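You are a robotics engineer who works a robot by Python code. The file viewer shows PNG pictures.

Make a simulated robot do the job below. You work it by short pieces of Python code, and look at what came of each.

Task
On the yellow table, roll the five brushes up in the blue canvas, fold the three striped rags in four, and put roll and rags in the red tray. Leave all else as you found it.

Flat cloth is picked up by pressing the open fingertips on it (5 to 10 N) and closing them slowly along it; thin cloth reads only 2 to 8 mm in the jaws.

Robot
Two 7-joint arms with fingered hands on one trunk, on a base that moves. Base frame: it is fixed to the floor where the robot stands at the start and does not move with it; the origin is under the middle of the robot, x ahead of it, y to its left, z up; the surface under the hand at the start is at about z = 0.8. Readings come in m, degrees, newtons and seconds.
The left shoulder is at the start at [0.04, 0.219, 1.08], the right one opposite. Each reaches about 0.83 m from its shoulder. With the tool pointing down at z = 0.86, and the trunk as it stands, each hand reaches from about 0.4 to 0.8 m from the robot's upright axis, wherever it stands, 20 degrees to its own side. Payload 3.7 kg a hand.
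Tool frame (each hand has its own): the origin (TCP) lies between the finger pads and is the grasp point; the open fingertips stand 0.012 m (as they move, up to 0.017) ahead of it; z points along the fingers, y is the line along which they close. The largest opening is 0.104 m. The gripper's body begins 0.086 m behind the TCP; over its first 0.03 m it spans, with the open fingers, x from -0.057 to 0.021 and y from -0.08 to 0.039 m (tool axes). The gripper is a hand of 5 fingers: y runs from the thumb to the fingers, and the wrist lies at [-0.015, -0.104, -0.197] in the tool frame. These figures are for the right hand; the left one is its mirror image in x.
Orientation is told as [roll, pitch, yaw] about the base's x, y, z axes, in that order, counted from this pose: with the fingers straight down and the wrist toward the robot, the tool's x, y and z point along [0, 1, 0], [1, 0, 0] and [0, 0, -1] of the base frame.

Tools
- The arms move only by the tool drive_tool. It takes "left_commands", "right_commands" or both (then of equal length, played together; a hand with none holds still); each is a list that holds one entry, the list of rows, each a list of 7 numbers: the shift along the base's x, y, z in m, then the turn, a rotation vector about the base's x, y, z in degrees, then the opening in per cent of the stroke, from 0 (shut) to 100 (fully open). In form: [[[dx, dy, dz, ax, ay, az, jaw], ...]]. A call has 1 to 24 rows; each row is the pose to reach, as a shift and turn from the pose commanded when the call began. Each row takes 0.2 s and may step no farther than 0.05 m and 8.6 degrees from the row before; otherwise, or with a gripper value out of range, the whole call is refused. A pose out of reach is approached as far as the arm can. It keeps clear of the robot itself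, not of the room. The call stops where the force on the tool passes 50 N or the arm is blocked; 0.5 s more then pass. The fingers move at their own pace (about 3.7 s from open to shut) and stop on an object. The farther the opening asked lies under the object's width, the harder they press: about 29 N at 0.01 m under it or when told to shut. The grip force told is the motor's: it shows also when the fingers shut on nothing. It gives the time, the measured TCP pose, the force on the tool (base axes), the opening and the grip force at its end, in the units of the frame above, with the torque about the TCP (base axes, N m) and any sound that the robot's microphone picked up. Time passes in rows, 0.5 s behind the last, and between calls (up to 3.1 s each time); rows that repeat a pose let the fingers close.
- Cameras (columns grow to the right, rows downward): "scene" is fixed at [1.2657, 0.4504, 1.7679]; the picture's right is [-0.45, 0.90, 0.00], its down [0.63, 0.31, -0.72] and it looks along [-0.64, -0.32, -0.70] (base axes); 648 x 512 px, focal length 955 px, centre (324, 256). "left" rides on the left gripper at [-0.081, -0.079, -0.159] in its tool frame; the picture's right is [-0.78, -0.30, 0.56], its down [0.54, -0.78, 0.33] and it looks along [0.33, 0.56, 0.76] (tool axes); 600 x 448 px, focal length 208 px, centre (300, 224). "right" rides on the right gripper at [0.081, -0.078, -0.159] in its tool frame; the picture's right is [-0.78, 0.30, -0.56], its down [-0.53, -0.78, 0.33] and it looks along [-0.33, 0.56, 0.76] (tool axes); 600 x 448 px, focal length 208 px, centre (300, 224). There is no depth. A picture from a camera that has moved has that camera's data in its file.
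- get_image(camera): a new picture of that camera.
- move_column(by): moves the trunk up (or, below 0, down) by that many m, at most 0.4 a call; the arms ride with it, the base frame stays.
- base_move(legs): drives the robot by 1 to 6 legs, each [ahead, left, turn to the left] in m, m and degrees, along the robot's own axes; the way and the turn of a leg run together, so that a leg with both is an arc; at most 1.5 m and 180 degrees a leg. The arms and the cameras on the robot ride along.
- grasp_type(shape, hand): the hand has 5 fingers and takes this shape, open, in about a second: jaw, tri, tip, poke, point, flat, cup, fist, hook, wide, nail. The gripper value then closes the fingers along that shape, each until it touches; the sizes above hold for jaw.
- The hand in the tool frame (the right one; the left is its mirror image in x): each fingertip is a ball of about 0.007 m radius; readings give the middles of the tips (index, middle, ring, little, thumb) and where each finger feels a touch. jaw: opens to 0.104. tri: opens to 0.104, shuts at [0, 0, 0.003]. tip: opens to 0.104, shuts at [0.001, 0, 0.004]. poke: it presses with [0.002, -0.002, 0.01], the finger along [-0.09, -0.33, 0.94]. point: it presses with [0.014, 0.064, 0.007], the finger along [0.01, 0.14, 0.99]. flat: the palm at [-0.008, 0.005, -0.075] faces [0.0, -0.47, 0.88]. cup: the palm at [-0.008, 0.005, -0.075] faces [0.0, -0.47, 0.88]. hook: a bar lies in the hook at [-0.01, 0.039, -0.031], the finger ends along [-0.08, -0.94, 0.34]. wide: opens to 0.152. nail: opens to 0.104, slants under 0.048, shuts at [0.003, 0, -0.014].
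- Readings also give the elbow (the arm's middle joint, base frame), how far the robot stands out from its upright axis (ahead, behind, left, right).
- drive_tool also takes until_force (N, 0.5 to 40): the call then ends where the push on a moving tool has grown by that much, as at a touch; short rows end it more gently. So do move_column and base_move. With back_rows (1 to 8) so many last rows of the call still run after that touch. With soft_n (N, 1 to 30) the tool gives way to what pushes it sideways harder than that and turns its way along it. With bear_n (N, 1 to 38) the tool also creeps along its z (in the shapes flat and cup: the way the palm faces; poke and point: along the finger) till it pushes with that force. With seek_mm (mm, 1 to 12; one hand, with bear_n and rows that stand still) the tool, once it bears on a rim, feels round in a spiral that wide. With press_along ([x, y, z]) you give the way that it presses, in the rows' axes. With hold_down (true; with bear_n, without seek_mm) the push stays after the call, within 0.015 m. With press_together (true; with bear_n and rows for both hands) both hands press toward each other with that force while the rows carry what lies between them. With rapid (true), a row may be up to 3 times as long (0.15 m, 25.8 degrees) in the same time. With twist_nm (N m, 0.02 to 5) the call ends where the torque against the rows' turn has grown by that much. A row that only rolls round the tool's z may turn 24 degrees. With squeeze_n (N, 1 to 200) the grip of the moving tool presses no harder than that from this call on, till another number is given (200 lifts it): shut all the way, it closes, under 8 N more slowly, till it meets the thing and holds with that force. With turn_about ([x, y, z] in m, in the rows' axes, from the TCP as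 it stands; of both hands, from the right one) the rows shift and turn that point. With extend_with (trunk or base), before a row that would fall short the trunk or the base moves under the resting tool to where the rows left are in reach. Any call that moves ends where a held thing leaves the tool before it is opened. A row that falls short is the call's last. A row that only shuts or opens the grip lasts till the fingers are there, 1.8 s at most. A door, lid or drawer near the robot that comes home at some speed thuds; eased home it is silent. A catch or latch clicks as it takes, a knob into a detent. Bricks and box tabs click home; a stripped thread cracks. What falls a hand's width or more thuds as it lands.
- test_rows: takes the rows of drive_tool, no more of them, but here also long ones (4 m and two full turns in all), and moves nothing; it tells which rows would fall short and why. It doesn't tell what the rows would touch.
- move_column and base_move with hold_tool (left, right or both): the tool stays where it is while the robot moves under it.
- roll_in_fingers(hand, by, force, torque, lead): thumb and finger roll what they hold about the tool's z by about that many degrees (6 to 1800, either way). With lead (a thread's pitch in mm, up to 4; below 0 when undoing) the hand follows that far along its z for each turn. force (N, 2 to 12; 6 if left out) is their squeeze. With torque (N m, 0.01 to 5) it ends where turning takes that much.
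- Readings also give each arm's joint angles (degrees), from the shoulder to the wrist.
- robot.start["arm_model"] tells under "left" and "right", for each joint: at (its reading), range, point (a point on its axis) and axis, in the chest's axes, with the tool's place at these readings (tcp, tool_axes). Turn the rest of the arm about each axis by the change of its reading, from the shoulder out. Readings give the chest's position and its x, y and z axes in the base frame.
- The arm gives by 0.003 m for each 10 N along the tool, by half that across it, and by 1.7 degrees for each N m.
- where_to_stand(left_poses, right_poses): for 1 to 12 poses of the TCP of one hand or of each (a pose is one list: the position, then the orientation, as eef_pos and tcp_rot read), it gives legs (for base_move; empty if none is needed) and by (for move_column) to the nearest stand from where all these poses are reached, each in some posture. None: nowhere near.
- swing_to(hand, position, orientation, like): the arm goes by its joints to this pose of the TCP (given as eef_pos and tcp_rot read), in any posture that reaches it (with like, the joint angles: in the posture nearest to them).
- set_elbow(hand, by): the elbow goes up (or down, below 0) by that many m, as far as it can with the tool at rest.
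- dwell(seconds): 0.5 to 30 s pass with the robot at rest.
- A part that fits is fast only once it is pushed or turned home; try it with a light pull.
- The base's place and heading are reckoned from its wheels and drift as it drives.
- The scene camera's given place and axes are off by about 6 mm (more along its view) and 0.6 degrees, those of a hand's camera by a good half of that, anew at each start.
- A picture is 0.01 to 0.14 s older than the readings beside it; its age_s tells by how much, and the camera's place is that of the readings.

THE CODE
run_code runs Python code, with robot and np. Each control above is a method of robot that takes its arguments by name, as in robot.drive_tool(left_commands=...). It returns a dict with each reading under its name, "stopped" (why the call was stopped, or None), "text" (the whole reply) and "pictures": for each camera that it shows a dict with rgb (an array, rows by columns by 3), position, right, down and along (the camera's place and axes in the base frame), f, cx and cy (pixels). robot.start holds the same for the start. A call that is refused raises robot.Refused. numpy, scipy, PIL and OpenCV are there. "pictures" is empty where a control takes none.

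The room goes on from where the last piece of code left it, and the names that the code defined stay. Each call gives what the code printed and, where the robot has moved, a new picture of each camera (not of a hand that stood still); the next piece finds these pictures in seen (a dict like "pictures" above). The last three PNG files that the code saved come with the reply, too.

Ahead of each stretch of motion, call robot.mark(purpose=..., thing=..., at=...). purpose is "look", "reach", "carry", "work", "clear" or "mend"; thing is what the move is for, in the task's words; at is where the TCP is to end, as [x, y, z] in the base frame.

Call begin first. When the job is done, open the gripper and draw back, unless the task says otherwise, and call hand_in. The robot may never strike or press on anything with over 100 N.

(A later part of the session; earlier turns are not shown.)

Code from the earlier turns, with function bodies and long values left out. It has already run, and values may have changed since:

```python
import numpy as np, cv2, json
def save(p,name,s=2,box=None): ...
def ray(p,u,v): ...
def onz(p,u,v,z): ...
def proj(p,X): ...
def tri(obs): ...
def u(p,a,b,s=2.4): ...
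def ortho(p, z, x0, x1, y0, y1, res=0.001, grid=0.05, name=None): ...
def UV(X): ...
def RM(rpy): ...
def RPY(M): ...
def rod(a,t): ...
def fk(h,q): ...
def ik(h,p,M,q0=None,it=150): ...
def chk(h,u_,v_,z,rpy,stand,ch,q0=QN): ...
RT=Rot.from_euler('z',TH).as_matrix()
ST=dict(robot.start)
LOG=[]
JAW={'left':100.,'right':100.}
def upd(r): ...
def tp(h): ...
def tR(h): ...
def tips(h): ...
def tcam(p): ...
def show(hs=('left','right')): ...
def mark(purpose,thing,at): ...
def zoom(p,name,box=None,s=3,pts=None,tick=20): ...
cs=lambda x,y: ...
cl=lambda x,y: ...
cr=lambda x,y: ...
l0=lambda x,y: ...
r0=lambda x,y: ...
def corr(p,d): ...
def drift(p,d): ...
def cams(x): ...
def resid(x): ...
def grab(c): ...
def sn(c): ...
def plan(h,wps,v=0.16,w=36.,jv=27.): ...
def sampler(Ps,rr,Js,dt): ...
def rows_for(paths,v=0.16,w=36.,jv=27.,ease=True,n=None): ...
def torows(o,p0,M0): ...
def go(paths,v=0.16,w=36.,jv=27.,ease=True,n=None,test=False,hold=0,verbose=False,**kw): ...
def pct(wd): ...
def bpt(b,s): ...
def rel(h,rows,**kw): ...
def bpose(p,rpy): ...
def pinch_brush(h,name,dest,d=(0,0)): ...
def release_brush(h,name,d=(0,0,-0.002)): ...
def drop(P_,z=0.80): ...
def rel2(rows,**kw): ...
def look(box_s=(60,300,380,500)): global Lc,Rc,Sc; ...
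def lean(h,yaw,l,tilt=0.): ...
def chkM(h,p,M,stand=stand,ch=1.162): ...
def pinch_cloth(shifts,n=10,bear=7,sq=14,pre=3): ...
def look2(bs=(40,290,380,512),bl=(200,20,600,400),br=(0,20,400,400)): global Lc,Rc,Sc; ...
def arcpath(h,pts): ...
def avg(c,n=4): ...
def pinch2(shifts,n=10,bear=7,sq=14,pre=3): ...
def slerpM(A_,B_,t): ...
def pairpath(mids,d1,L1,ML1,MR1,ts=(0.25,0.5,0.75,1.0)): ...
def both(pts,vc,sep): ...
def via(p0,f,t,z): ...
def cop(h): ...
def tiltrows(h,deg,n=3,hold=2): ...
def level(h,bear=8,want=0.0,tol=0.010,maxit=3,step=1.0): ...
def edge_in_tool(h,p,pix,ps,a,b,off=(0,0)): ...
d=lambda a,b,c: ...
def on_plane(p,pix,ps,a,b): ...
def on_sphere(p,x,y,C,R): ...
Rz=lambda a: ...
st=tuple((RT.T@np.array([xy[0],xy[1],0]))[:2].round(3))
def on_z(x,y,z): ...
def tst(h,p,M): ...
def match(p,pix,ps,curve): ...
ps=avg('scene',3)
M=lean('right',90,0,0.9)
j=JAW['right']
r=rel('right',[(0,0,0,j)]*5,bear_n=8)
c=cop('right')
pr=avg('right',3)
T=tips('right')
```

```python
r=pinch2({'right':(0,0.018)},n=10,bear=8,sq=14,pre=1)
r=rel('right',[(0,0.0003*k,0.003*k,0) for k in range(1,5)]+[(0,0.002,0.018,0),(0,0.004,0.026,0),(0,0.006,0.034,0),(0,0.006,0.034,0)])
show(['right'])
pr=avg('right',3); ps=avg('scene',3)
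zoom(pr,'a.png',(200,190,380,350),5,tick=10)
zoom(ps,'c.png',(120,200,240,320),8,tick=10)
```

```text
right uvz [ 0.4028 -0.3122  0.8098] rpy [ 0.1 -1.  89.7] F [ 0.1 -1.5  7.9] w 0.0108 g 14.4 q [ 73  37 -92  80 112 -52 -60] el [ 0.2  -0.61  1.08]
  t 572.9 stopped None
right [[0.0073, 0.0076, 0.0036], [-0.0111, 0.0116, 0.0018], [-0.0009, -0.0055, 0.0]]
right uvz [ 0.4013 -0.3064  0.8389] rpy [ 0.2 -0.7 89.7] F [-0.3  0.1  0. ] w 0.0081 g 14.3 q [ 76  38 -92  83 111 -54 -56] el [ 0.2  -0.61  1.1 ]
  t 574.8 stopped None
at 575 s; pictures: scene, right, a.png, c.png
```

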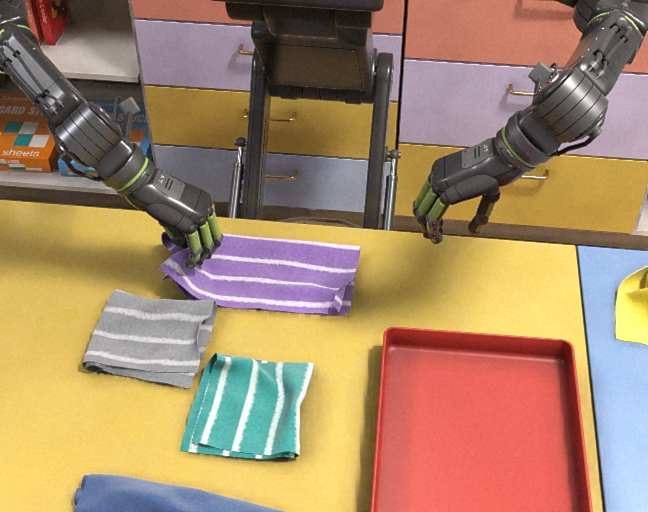

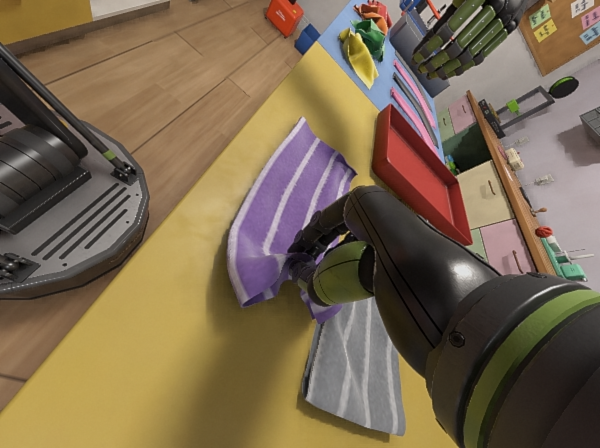

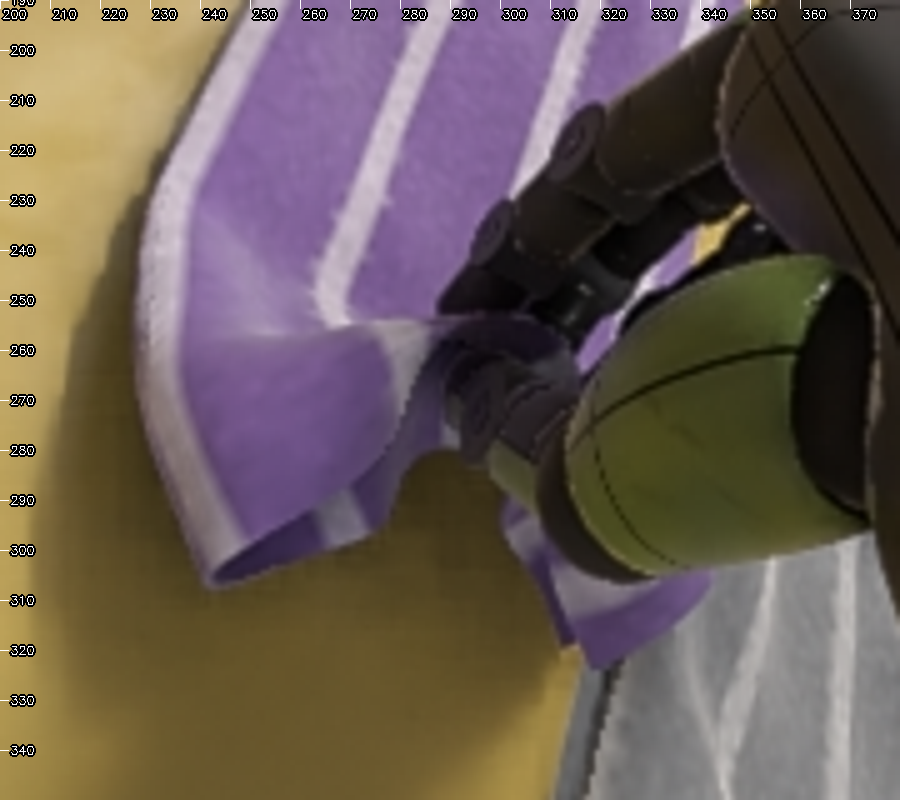

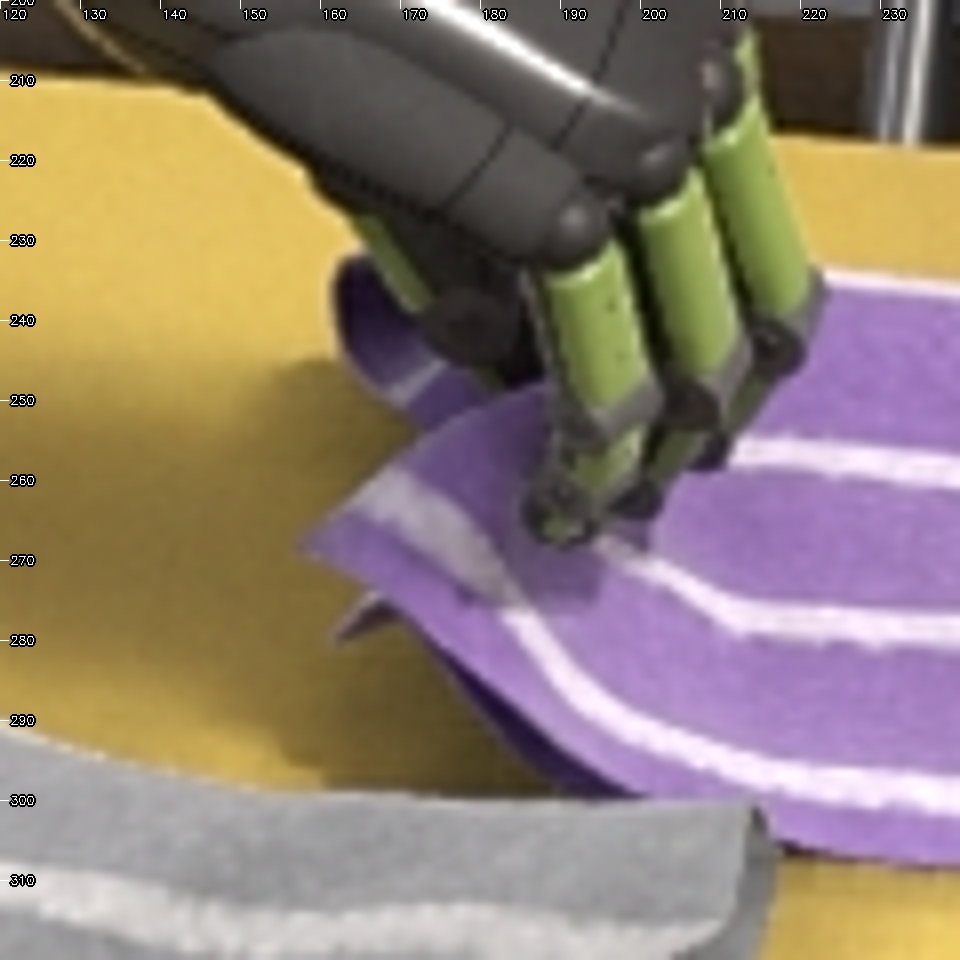

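```python
eL=onz(ps,350.5,314,0.7995); eL2=onz(ps,360,247,0.806); print(eL,eL2)
mid=(eL[1]+eL2[1])/2-0.149-0.003; print('mid',mid)
arc=[(-0.064,0.876,-3),(-0.021,0.901,-8),(0.028,0.897,-14),(0.070,0.869,-20),(0.097,0.841,-25),(0.106,0.829,-28)]
P={'right':[((0.401,mid+o,z),lean('right',90,0,t),None) for o,z,t in arc]}
r=go(P,v=0.10,test=True)
if 'every row' in r['text']:
    mark('work','purple rag: second fold',(0.401,mid+0.106,0.829))
    r=go(P,v=0.10,hold=1); show(['right'])
    ps=avg('scene',3); pl=avg('left',3); pr=avg('right',3)
    zoom(ps,'a.png',(200,170,420,350),4.5)
    zoom(pr,'b.png',(140,150,400,420),3.5)
    zoom(pl,'c.png',(220,60,420,260),4.5)
```

```text
[ 0.46214678 -0.06917473  0.7995    ] [ 0.33519781 -0.06918723  0.806     ]
mid -0.22118098433710018
14 rows: every row is in reach
right fingertips at the last pose, as now bent (base frame): [[0.41, 0.028, 0.823], [0.425, 0.036, 0.821], [0.441, 0.038, 0.826], [0.453, 0.05, 0.836], [0.42, 0.02, 0.831]]
right uvz [ 0.4016 -0.1144  0.8292] rpy [ 0.3 27.9 90. ] F [-0.3 -0.2  0.3] w 0.0049 g 13.8 q [ 81 -11 -97  48  92 -72 -32] el [ 0.25 -0.35  1.11]
  t 578.3 stopped None
at 579 s; pictures: scene, right, a.png, b.png, c.png
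```

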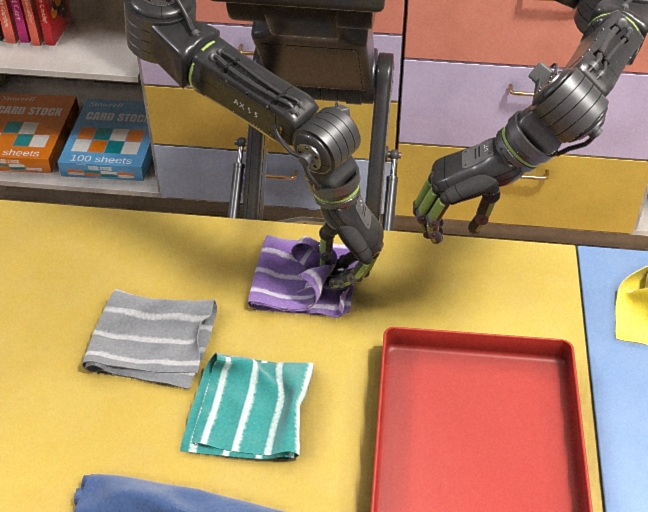

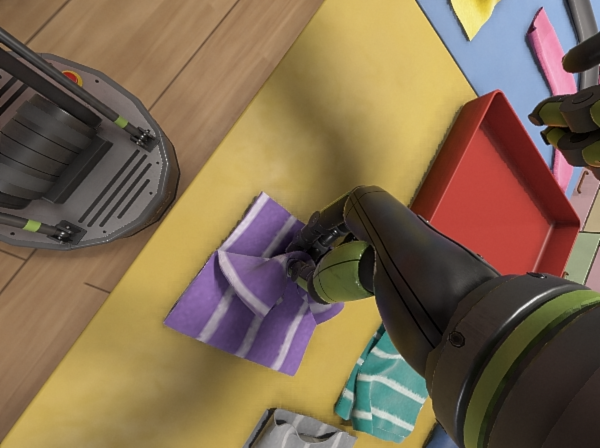

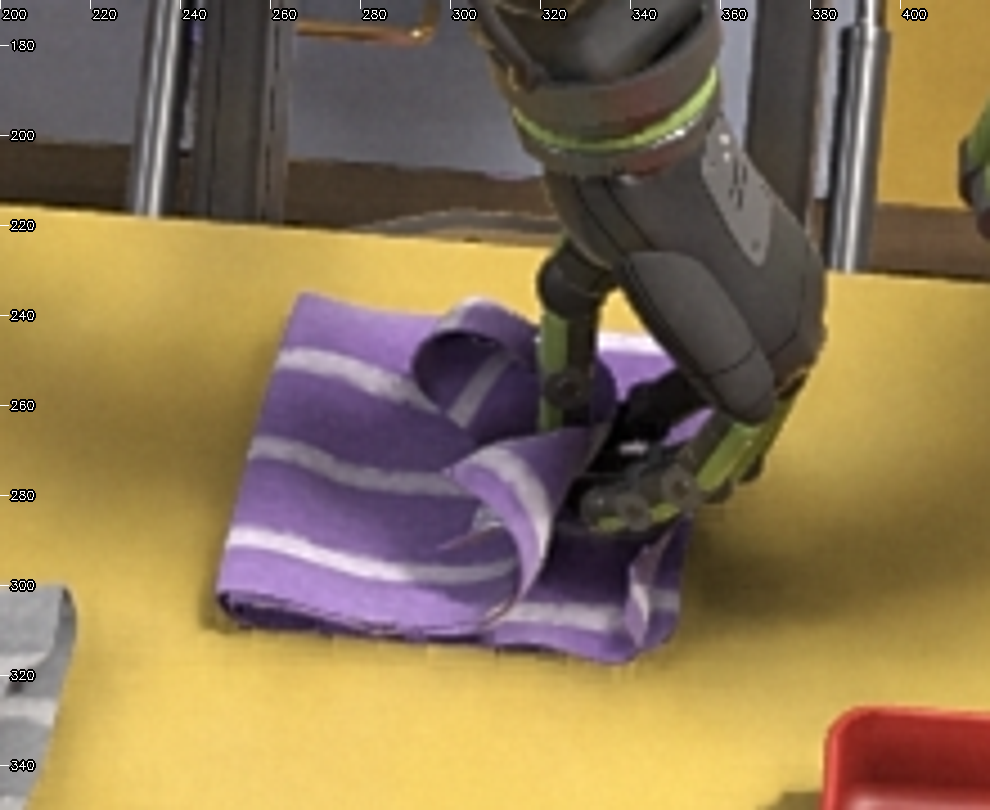

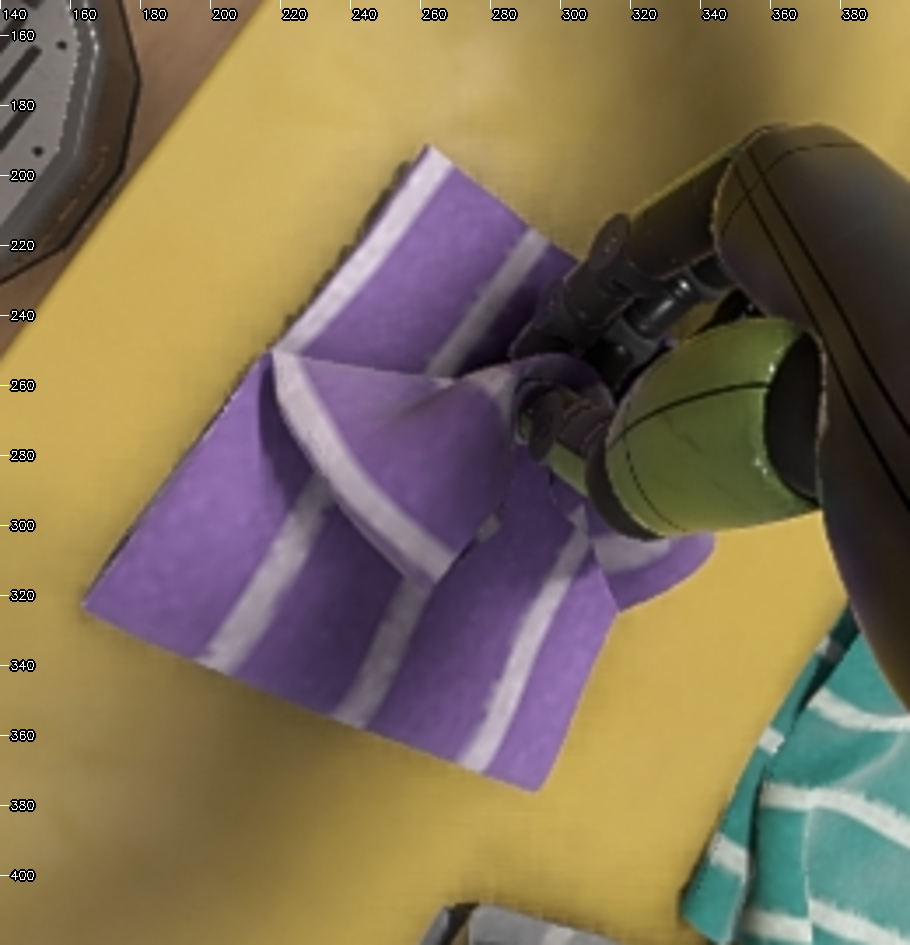

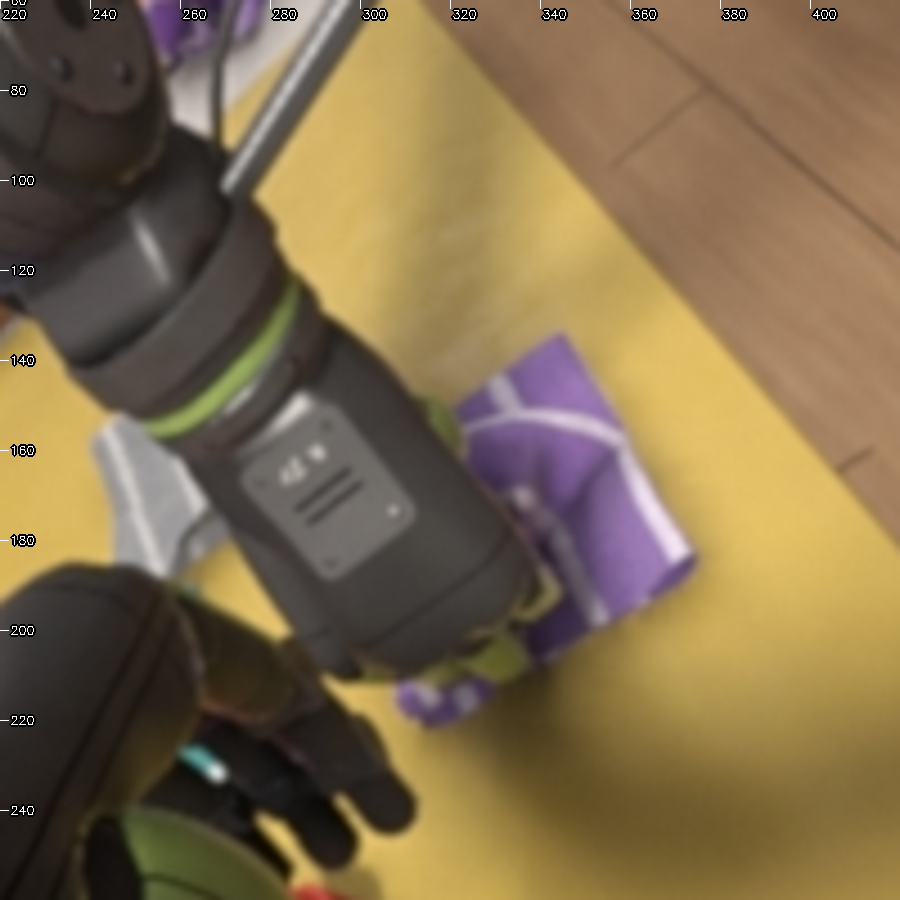

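```python
def fakecam(h,p,rpy):
    M=RM(rpy); s=1 if h=='right' else -1
    if h=='right': c=d(0.081,-0.078,-0.159); R_=d(-0.78,0.30,-0.56); D_=d(-0.53,-0.78,0.33); A_=d(-0.33,0.56,0.76)
    else: c=d(-0.081,-0.079,-0.159); R_=d(-0.78,-0.30,0.56); D_=d(0.54,-0.78,0.33); A_=d(0.33,0.56,0.76)
    return dict(position=np.array(p)+M@c,right=M@R_,down=M@D_,along=M@A_,f=208,cx=300,cy=224)
c1=fakecam('right',[0.3027,-0.3352,0.9216],[0.2,0.9,29.9])
c2=fakecam('left',[0.302,-0.0901,0.9208],[26.1,-9.3,-105.7])
for c,q in [(c1,(124,196)),(c1,(78,40)),(c1,(225,348)),(c2,(438,213)),(c2,(385,285)),(c1,(138,325)),(c2,(500,170))]:
    print(q,np.round(onz(c,*q,0.0),3), np.round(onz(c,*q,0.2),3))
print(st, ST['robot x, y, heading'], ST['stands out'])
print(onz(ps,249,305,0.805),onz(ps,266,236,0.81))
print(tips('right'))
```

```text
(124, 196) [0.322 0.193 0.   ] [0.299 0.101 0.2  ]
(78, 40) [0.504 1.004 0.   ] [0.447 0.762 0.2  ]
(225, 348) [ 0.34  -0.609  0.   ] [ 0.313 -0.553  0.2  ]
(438, 213) [ 0.32  -0.591  0.   ] [ 0.294 -0.466  0.2  ]
(385, 285) [ 0.797 -0.563  0.   ] [ 0.677 -0.444  0.2  ]
(138, 325) [ 0.136 -0.315  0.   ] [ 0.148 -0.313  0.2  ]
(500, 170) [ 0.063 -0.504  0.   ] [ 0.088 -0.397  0.2  ]
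(np.float64(-0.091), np.float64(-0.212)) [-0.016, -0.2299, 19.2] [0.59, 0.35, 0.53, 0.28]
[ 0.46818289 -0.20861364  0.805     ] [ 0.33352367 -0.20811228  0.81      ]
[[ 0.39455005 -0.11003074  0.82197478]
 [ 0.41195714 -0.10694373  0.82182132]
 [ 0.42847053 -0.11045151  0.82652275]
 [ 0.44363682 -0.10304348  0.83688107]
 [ 0.40246513 -0.11982856  0.83039703]]
at 579 s; pictures: none, as the robot has not moved
```

```python
mark('clear','purple rag: let go of second fold',(0.401,-0.045,0.87))
o=pct(0.032)
P={'right':[((0.401,-0.109,0.829),lean('right',90,0,-26),pct(0.014)),((0.401,-0.088,0.828),lean('right',90,0,-16),o),((0.401,-0.058,0.828),lean('right',90,0,0),o),((0.401,-0.038,0.832),lean('right',90,0,6),o),((0.401,-0.036,0.875),lean('right',90,0,6),o)],
   'left':[((0.425,0.085,0.957),lean('left',-88,0,0),None),((0.42,0.12,0.965),lean('left',-88,0,0),None),((0.412,0.16,0.973),lean('left',-88,0,0),None),((0.406,0.185,0.978),lean('left',-88,0,0),None),((0.40,0.20,0.98),lean('left',-88,0,0),pct(0.034))]}
r=go(P,v=0.07,test=True)
if 'every row' in r['text']:
    r=go(P,v=0.07); show(['left','right'])
    if not r['stopped']:
        mark('reach','purple rag: spine of the folded rag',(0.401,-0.20,0.885))
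        r=go({'right':[((0.401,-0.07,0.895),lean('right',90,0,5),None),((0.401,-0.15,0.90),lean('right',90,0,4),None),((0.401,-0.202,0.885),lean('right',90,0,4),pct(0.034))]},hold=1); show(['right'])
    ps=avg('scene',3); pr=avg('right',3)
    zoom(ps,'a.png',(200,170,420,350),4.5)
    zoom(pr,'b.png',(140,120,400,390),3.5)
```

```text
15 rows: every row is in reach
left fingertips at the last pose, as now bent (base frame): [[0.314, 0.298, 0.976], [0.33, 0.304, 0.976], [0.346, 0.309, 0.98], [0.36, 0.313, 0.992], [0.304, 0.341, 0.977]]
right fingertips at the last pose, as now bent (base frame): [[0.381, 0.104, 0.872], [0.398, 0.111, 0.873], [0.414, 0.112, 0.876], [0.429, 0.116, 0.888], [0.393, 0.094, 0.873]]
left uvz [0.4006 0.1992 0.9799] rpy [  0.1   0.  -88. ] F [-0.1  0.3  0.5] w 0.0327 g 0.1 q [ 82  60 -71  60 118 -96 -85] el [0.12 0.27 1.14]
right uvz [ 0.4008 -0.0365  0.8748] rpy [-0.2 -6.  90.1] F [-0.1  0.3 -0.2] w 0.0305 g 0.1 q [ 74   0 -83  61  97 -52 -38] el [ 0.25 -0.41  1.08]
  t 582.4 stopped None
right uvz [ 0.4009 -0.2021  0.8854] rpy [ 0. -4. 90.] F [-0.3  0.2  0.2] w 0.0329 g 0.0 q [ 74  26 -81  82 101 -57 -42] el [ 0.23 -0.55  1.08]
  t 584.3 stopped None
at 584 s; pictures: scene, right, left, a.png, b.png
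```

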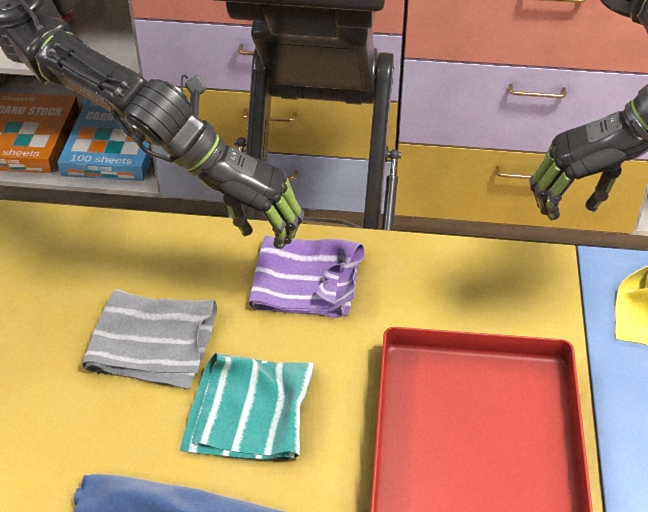

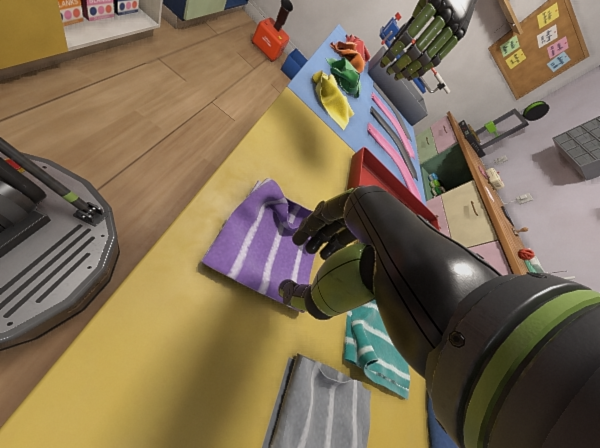

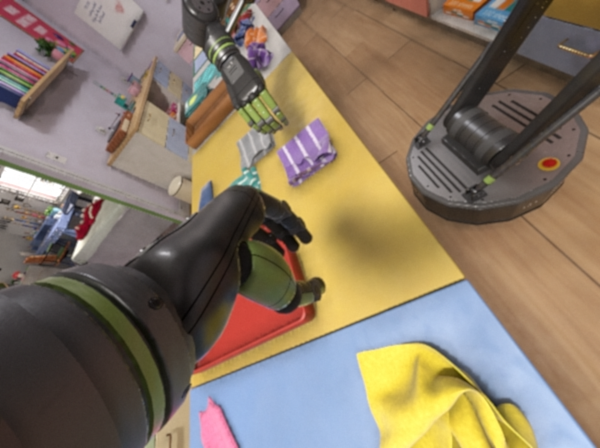

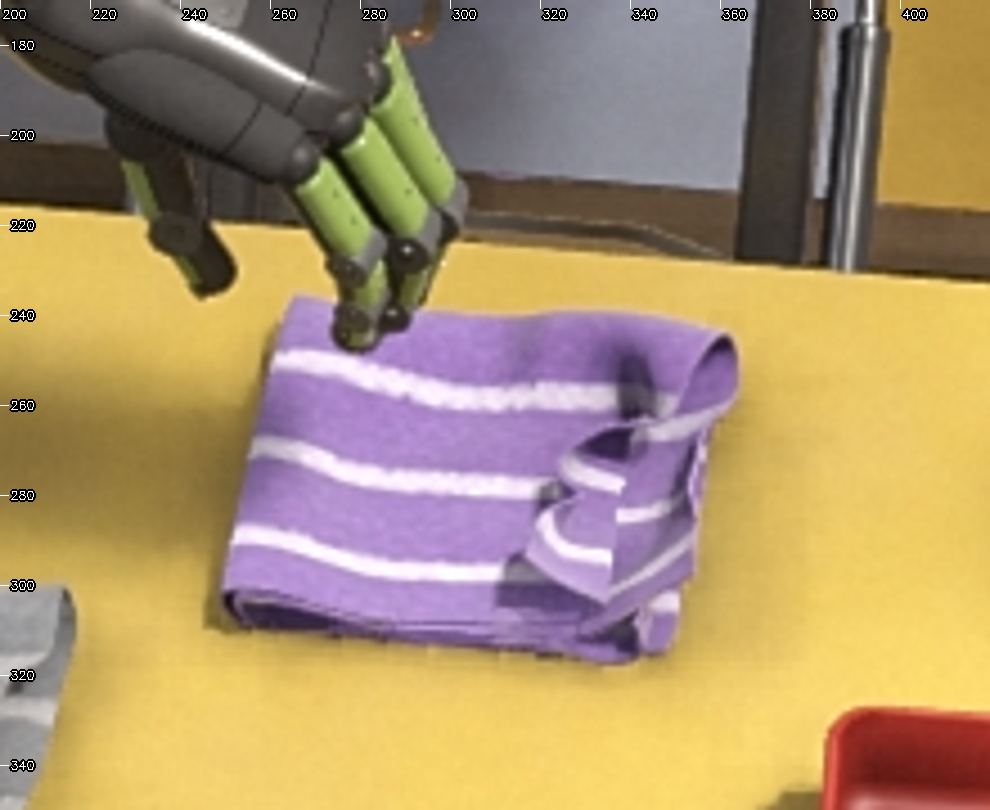

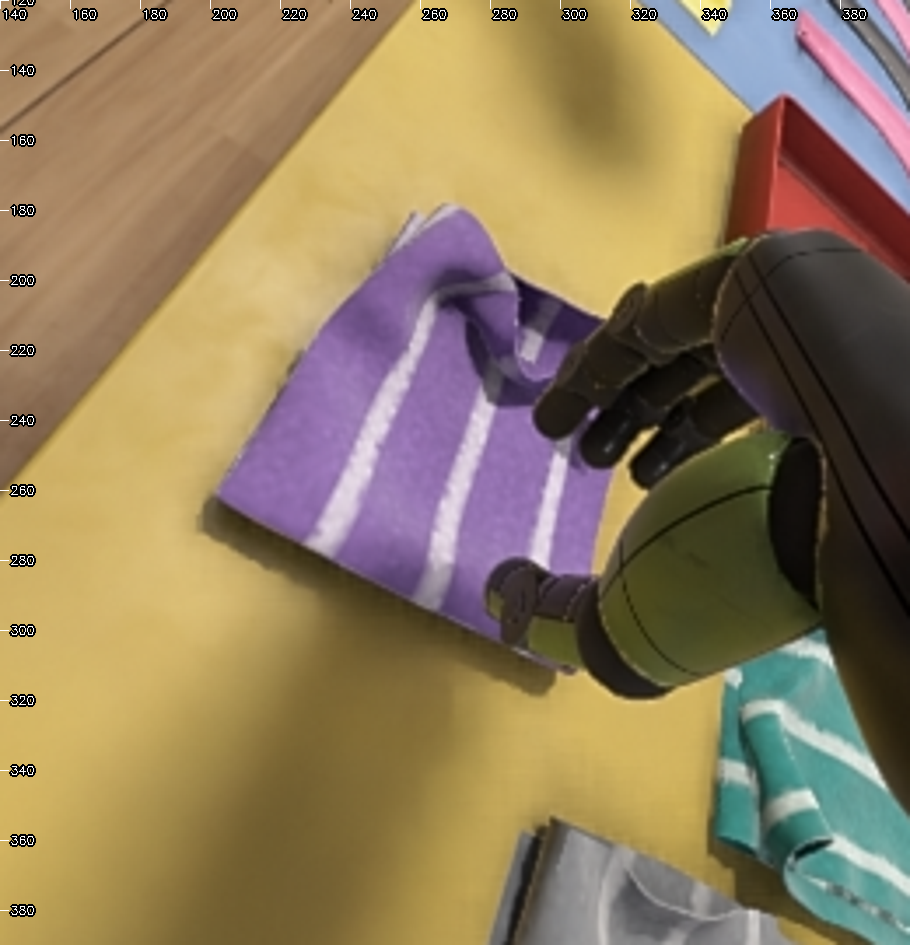

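```python
a=onz(pr,202,262,0.806); b=onz(pr,262,294,0.806); c=onz(pr,300,311,0.806); print(a,b,c)
sv=b[1]
mark('reach','purple rag: spine of the folded rag',(0.401,sv+0.012,0.8135))
r=go({'right':[((0.401,sv+0.012,0.845),lean('right',90,0,4),None),((0.401,sv+0.012,0.8140),lean('right',90,0,4),None)]},v=0.08,hold=1)
show(['right']); print(tips('right')); print(cop('right'), [l for l in r['text'].split('\n') if 'touch' in l])
pr=avg('right',3); T=tips('right'); ps=avg('scene',3)
zoom(pr,'a.png',(200,190,380,350),5,pts=np.vstack([T[[0,1,4]],[T[4][0],T[4][1],0.800]]),tick=10)
zoom(ps,'b.png',(210,210,370,330),6,tick=10)
```

```text
[ 0.33315552 -0.21770089  0.806     ] [ 0.40944902 -0.21893791  0.806     ] [ 0.46630288 -0.21626592  0.806     ]
right uvz [ 0.4007 -0.2064  0.8138] rpy [ 0.  -3.9 90.1] F [-0.3  0.1  0.2] w 0.0329 g 0.0 q [ 66  24 -81  77  99 -53 -49] el [ 0.22 -0.54  1.04]
  t 586.1 stopped None
[[ 0.39514596 -0.18198306  0.81226018]
 [ 0.41204633 -0.18217806  0.81114232]
 [ 0.42724522 -0.18153247  0.81529404]
 [ 0.44364329 -0.18041083  0.82719595]
 [ 0.40063202 -0.23128637  0.8092993 ]]
(array([-0.2701, -0.0923]), array([ 0.28,  0.11, -0.19]), array([ 0.017, -0.049,  0.027])) []
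at 586 s; pictures: scene, right, a.png, b.png
```

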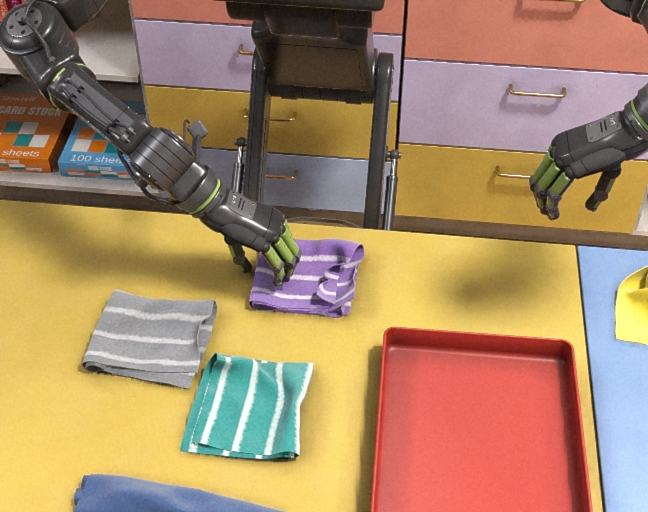

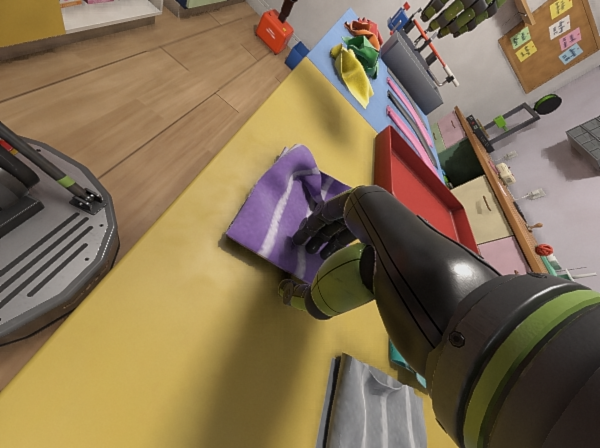

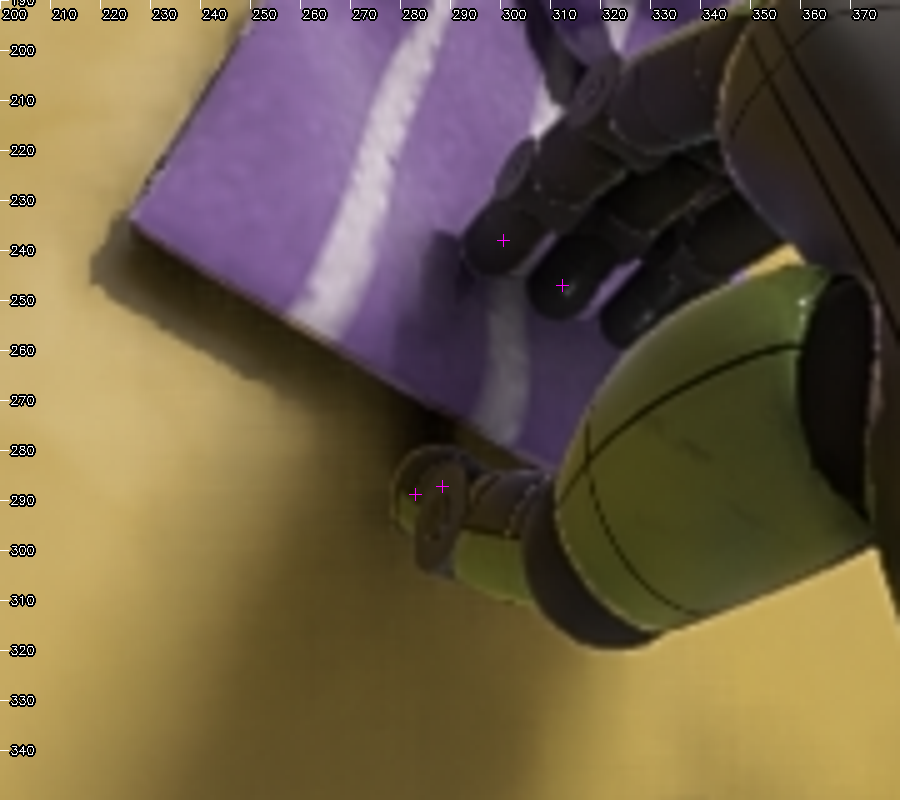

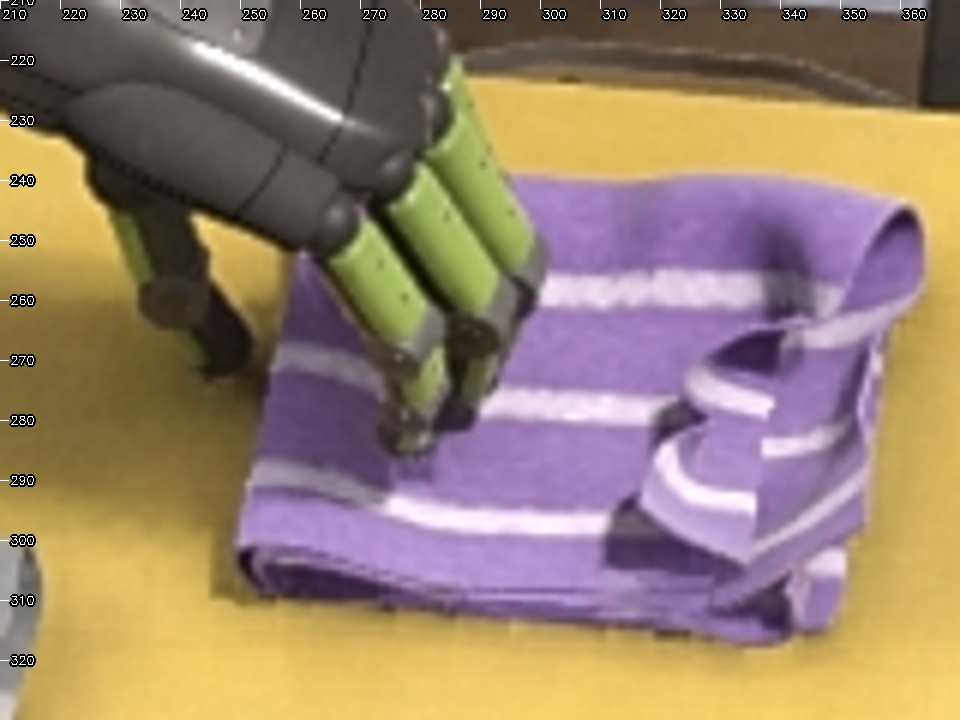

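```python
r=pinch2({'right':(0,0.010)},n=9,bear=6,sq=14,pre=2)
if ST['right_width']>0.009:
    mark('carry','purple rag',(0.41,-0.11,0.99))
    p=tp('right')
    r=go({'right':[((p[0],p[1]+0.001,0.826),lean('right',90,0,4),None),((p[0],p[1]+0.012,0.86),lean('right',90,0,4),None),((p[0],p[1]+0.05,0.925),lean('right',85,0,6),None),((0.41,-0.11,0.99),lean('right',70,0,10),None)]},v=0.10,hold=1)
    show(['right'])
ps=avg('scene',3); pr=avg('right',3); pl=avg('left',3)
zoom(ps,'a.png',(220,130,420,330),5)
zoom(pr,'b.png',(140,120,400,390),3.5)
zoom(pl,'c.png',(220,80,380,240),5)
```

```text
right uvz [ 0.4021 -0.1962  0.8095] rpy [ 0.  -4.2 90. ] F [-0.1 -1.1  7.5] w 0.0111 g 13.9 q [ 66  22 -81  75  98 -53 -49] el [ 0.22 -0.53  1.04]
  t 589.0 stopped None
right [[0.0058, 0.0107, 0.0038], [-0.0108, 0.0111, 0.0029], [0.0003, -0.0063, 0.0007]]
right uvz [ 0.4092 -0.1096  0.9868] rpy [ 0.1 -9.7 69.9] F [-0.2  0.1  0. ] w 0.0057 g 14.0 q [ 83  18 -80  88  84 -51   0] el [ 0.25 -0.51  1.13]
  t 592.2 stopped None
at 593 s; pictures: scene, right, a.png, b.png, c.png
```

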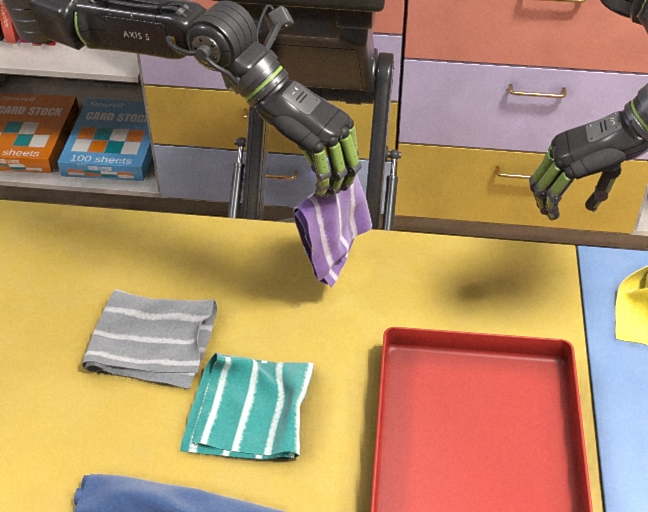

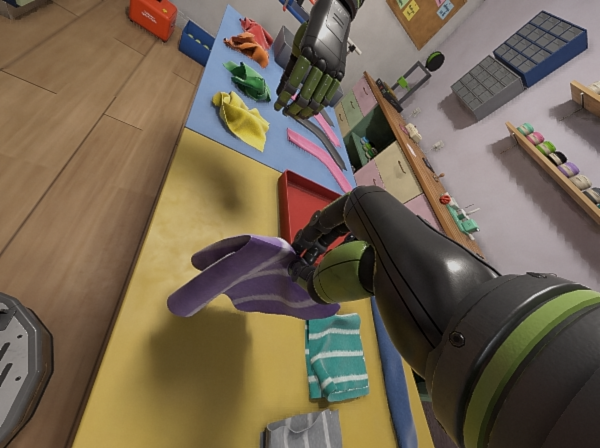

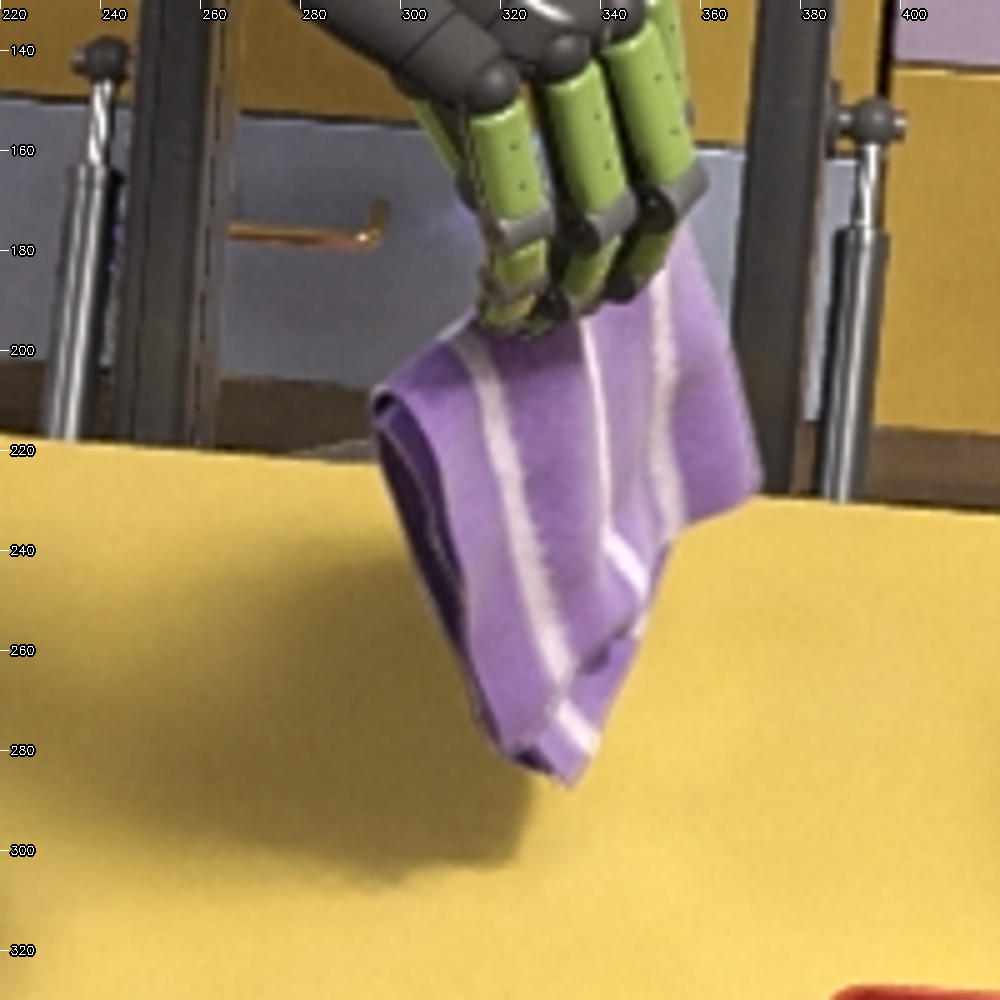

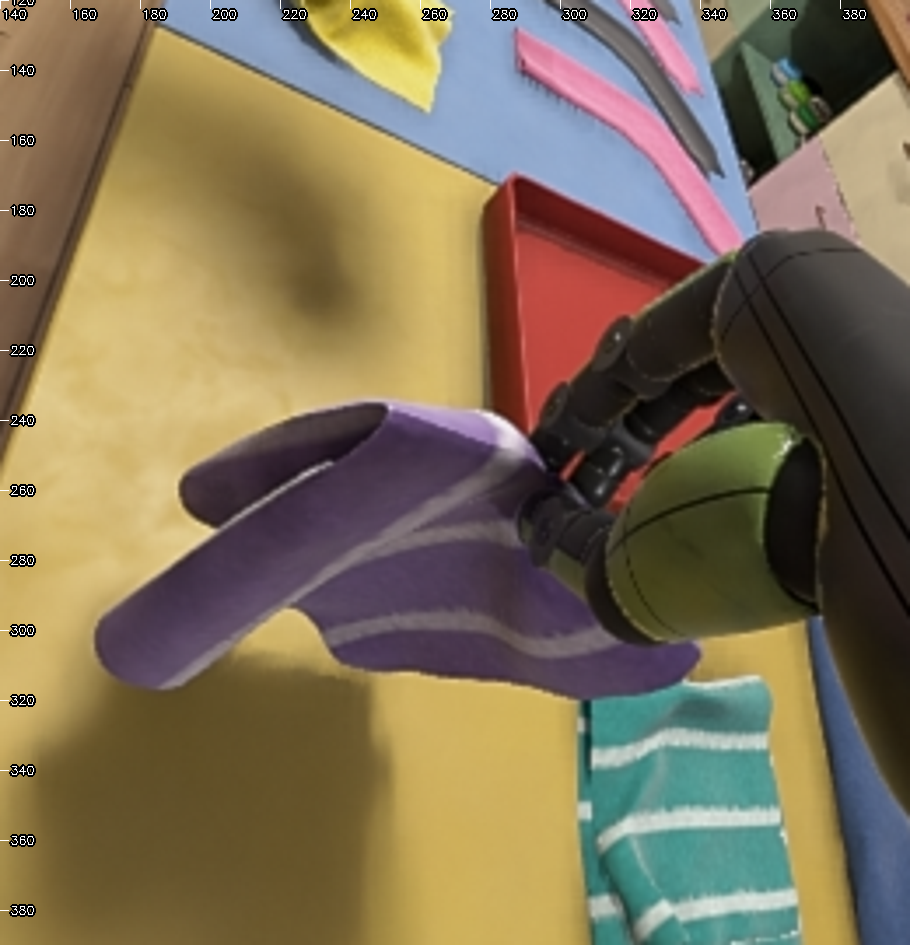

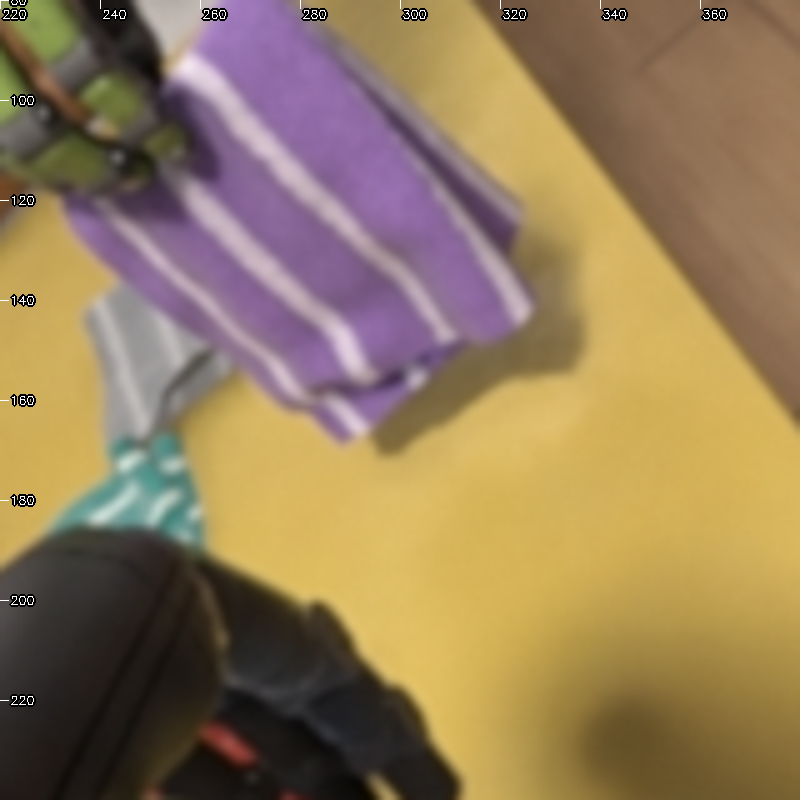

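```python
print(tri([(ps,334,287),(pl,289,168)]))
print(tri([(ps,372.5,227),(pl,326,142)]))
print(tri([(ps,322,280),(pl,277,160)]))
print(tri([(ps,295,211),(pr,340,310)]))
print(tp('right'))
# tray corners
for q in [(385,329),(573,340),(374,508),(590,508)]: print(q,np.round(onz(ps,*q,0.833),4))
for q in [(392,347),(565,357)]: print(q,np.round(onz(ps,*q,0.802),4))
ortho(ps,0.833,0.45,0.82,-0.08,0.30,res=0.0005,grid=0.02,name='a.png')
zoom(ps,'b.png',(280,180,380,300),8,tick=10)
```

```text
(array([ 0.4437, -0.097 ,  0.8356]), array([0.0047, 0.0047]))
(array([ 0.3421, -0.0555,  0.8613]), array([0.0068, 0.0068]))
(array([ 0.4551, -0.1126,  0.8607]), array([0.0063, 0.0063]))
(array([ 0.4624, -0.1456,  0.9786]), array([0.0038, 0.0038]))
[ 0.40917188 -0.10959641  0.9868    ]
(385, 329) [ 0.5131 -0.0192  0.833 ]
(573, 340) [0.5013 0.2219 0.833 ]
(374, 508) [ 0.7766 -0.0095  0.833 ]
(590, 508) [0.7464 0.2265 0.833 ]
(392, 347) [ 0.516  -0.0083  0.802 ]
(565, 357) [0.5044 0.217  0.802 ]
at 593 s; pictures: a.png, b.png
```

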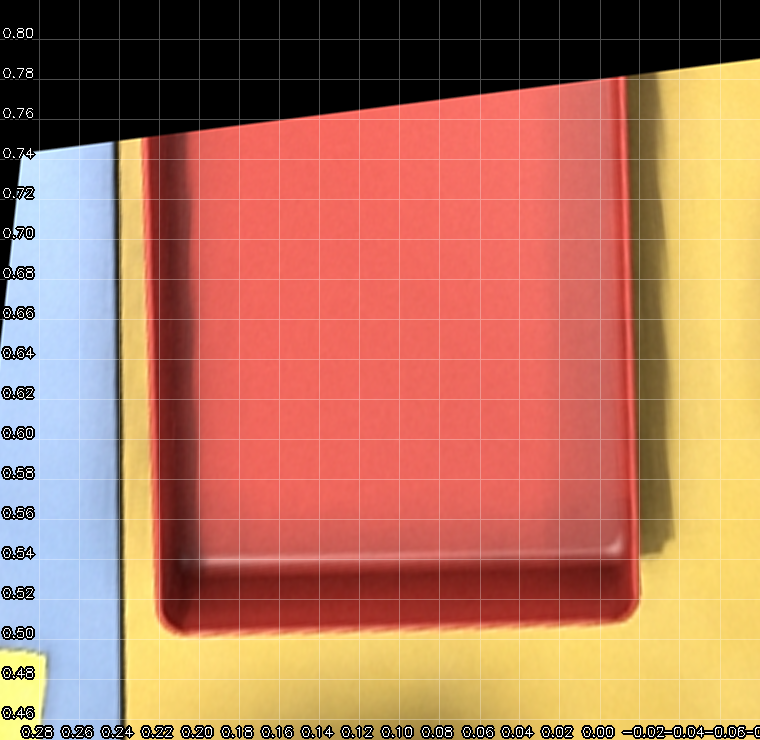

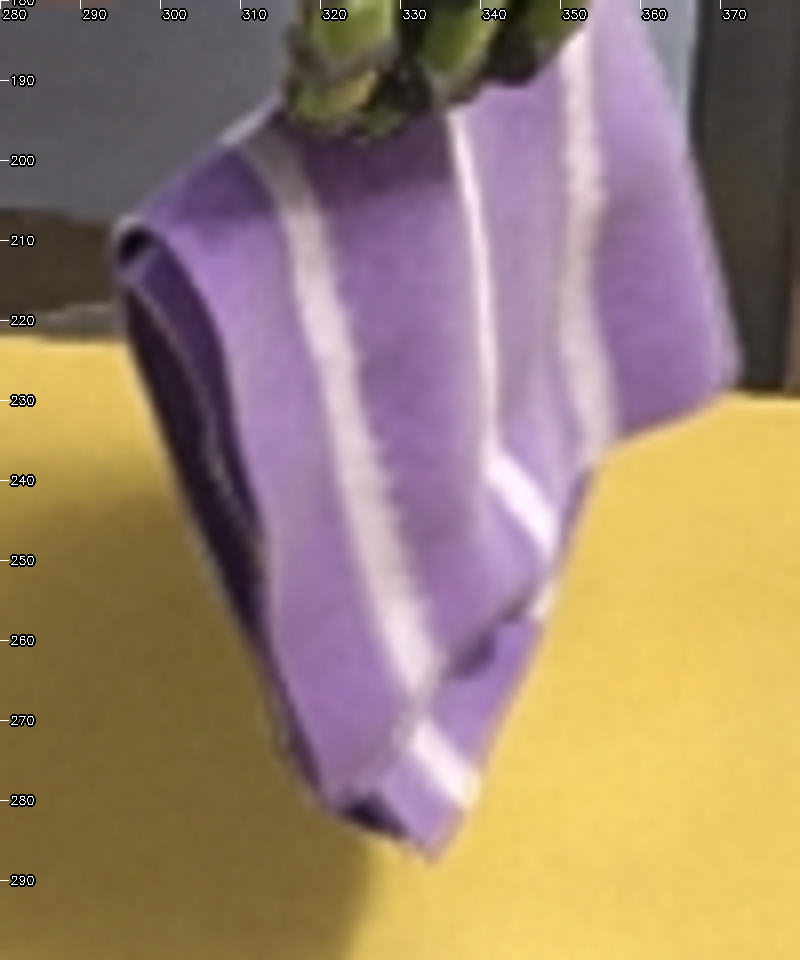

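```python
mark('carry','purple rag',(0.57,0.063,0.83))
P={'right':[((0.44,-0.075,1.0),lean('right',35,0,13),None),((0.492,-0.024,1.003),lean('right',1,0,15),None)]}
r=go(P,test=True)
if 'every row' in r['text']:
    r=go(P,v=0.14,w=38); show(['right'])
    if not r['stopped']:
        r=upd(robot.base_move(legs=[[0.231,0.087,0]])); LOG.append(r['text'])
        show(['left','right']); print(ST['robot x, y, heading'], RT.T@d(ST['robot x, y, heading'][0],ST['robot x, y, heading'][1],0))
ps=avg('scene',3); pr=avg('right',3); pl=avg('left',3)
zoom(ps,'a.png',(340,230,620,512),3.5)
```

```text
11 rows: every row is in reach
right fingertips at the last pose, as now bent (base frame): [[0.479, 0.148, 1.002], [0.486, 0.133, 1.003], [0.486, 0.116, 1.004], [0.491, 0.1, 1.017], [0.469, 0.137, 1.001]]
right uvz [ 0.4922 -0.0244  1.0033] rpy [ -0.2 -15.2   1.2] F [-0.2  0.2 -0.3] w 0.0057 g 14.7 q [ 89 -16 -86  60  36 -80  78] el [ 0.25 -0.32  1.15]
  t 596.1 stopped None
left uvz [0.6321 0.2915 0.9799] rpy [  0.1   0.  -87.8] F [0.3 0.1 0.7] w 0.0327 g 0.1 q [ 82  60 -71  60 118 -96 -85] el [0.35 0.36 1.14]
right uvz [0.7247 0.0686 1.0027] rpy [ -0.2 -15.2   1.5] F [-0.4  0.  -0.1] w 0.0057 g 13.9 q [ 89 -16 -86  60  36 -80  78] el [ 0.48 -0.23  1.15]
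  t 598.9 stopped None
[0.1715, -0.0701, 19.4] [ 0.1386928  -0.12284367  0.        ]
at 601 s; pictures: scene, right, left, a.png
```

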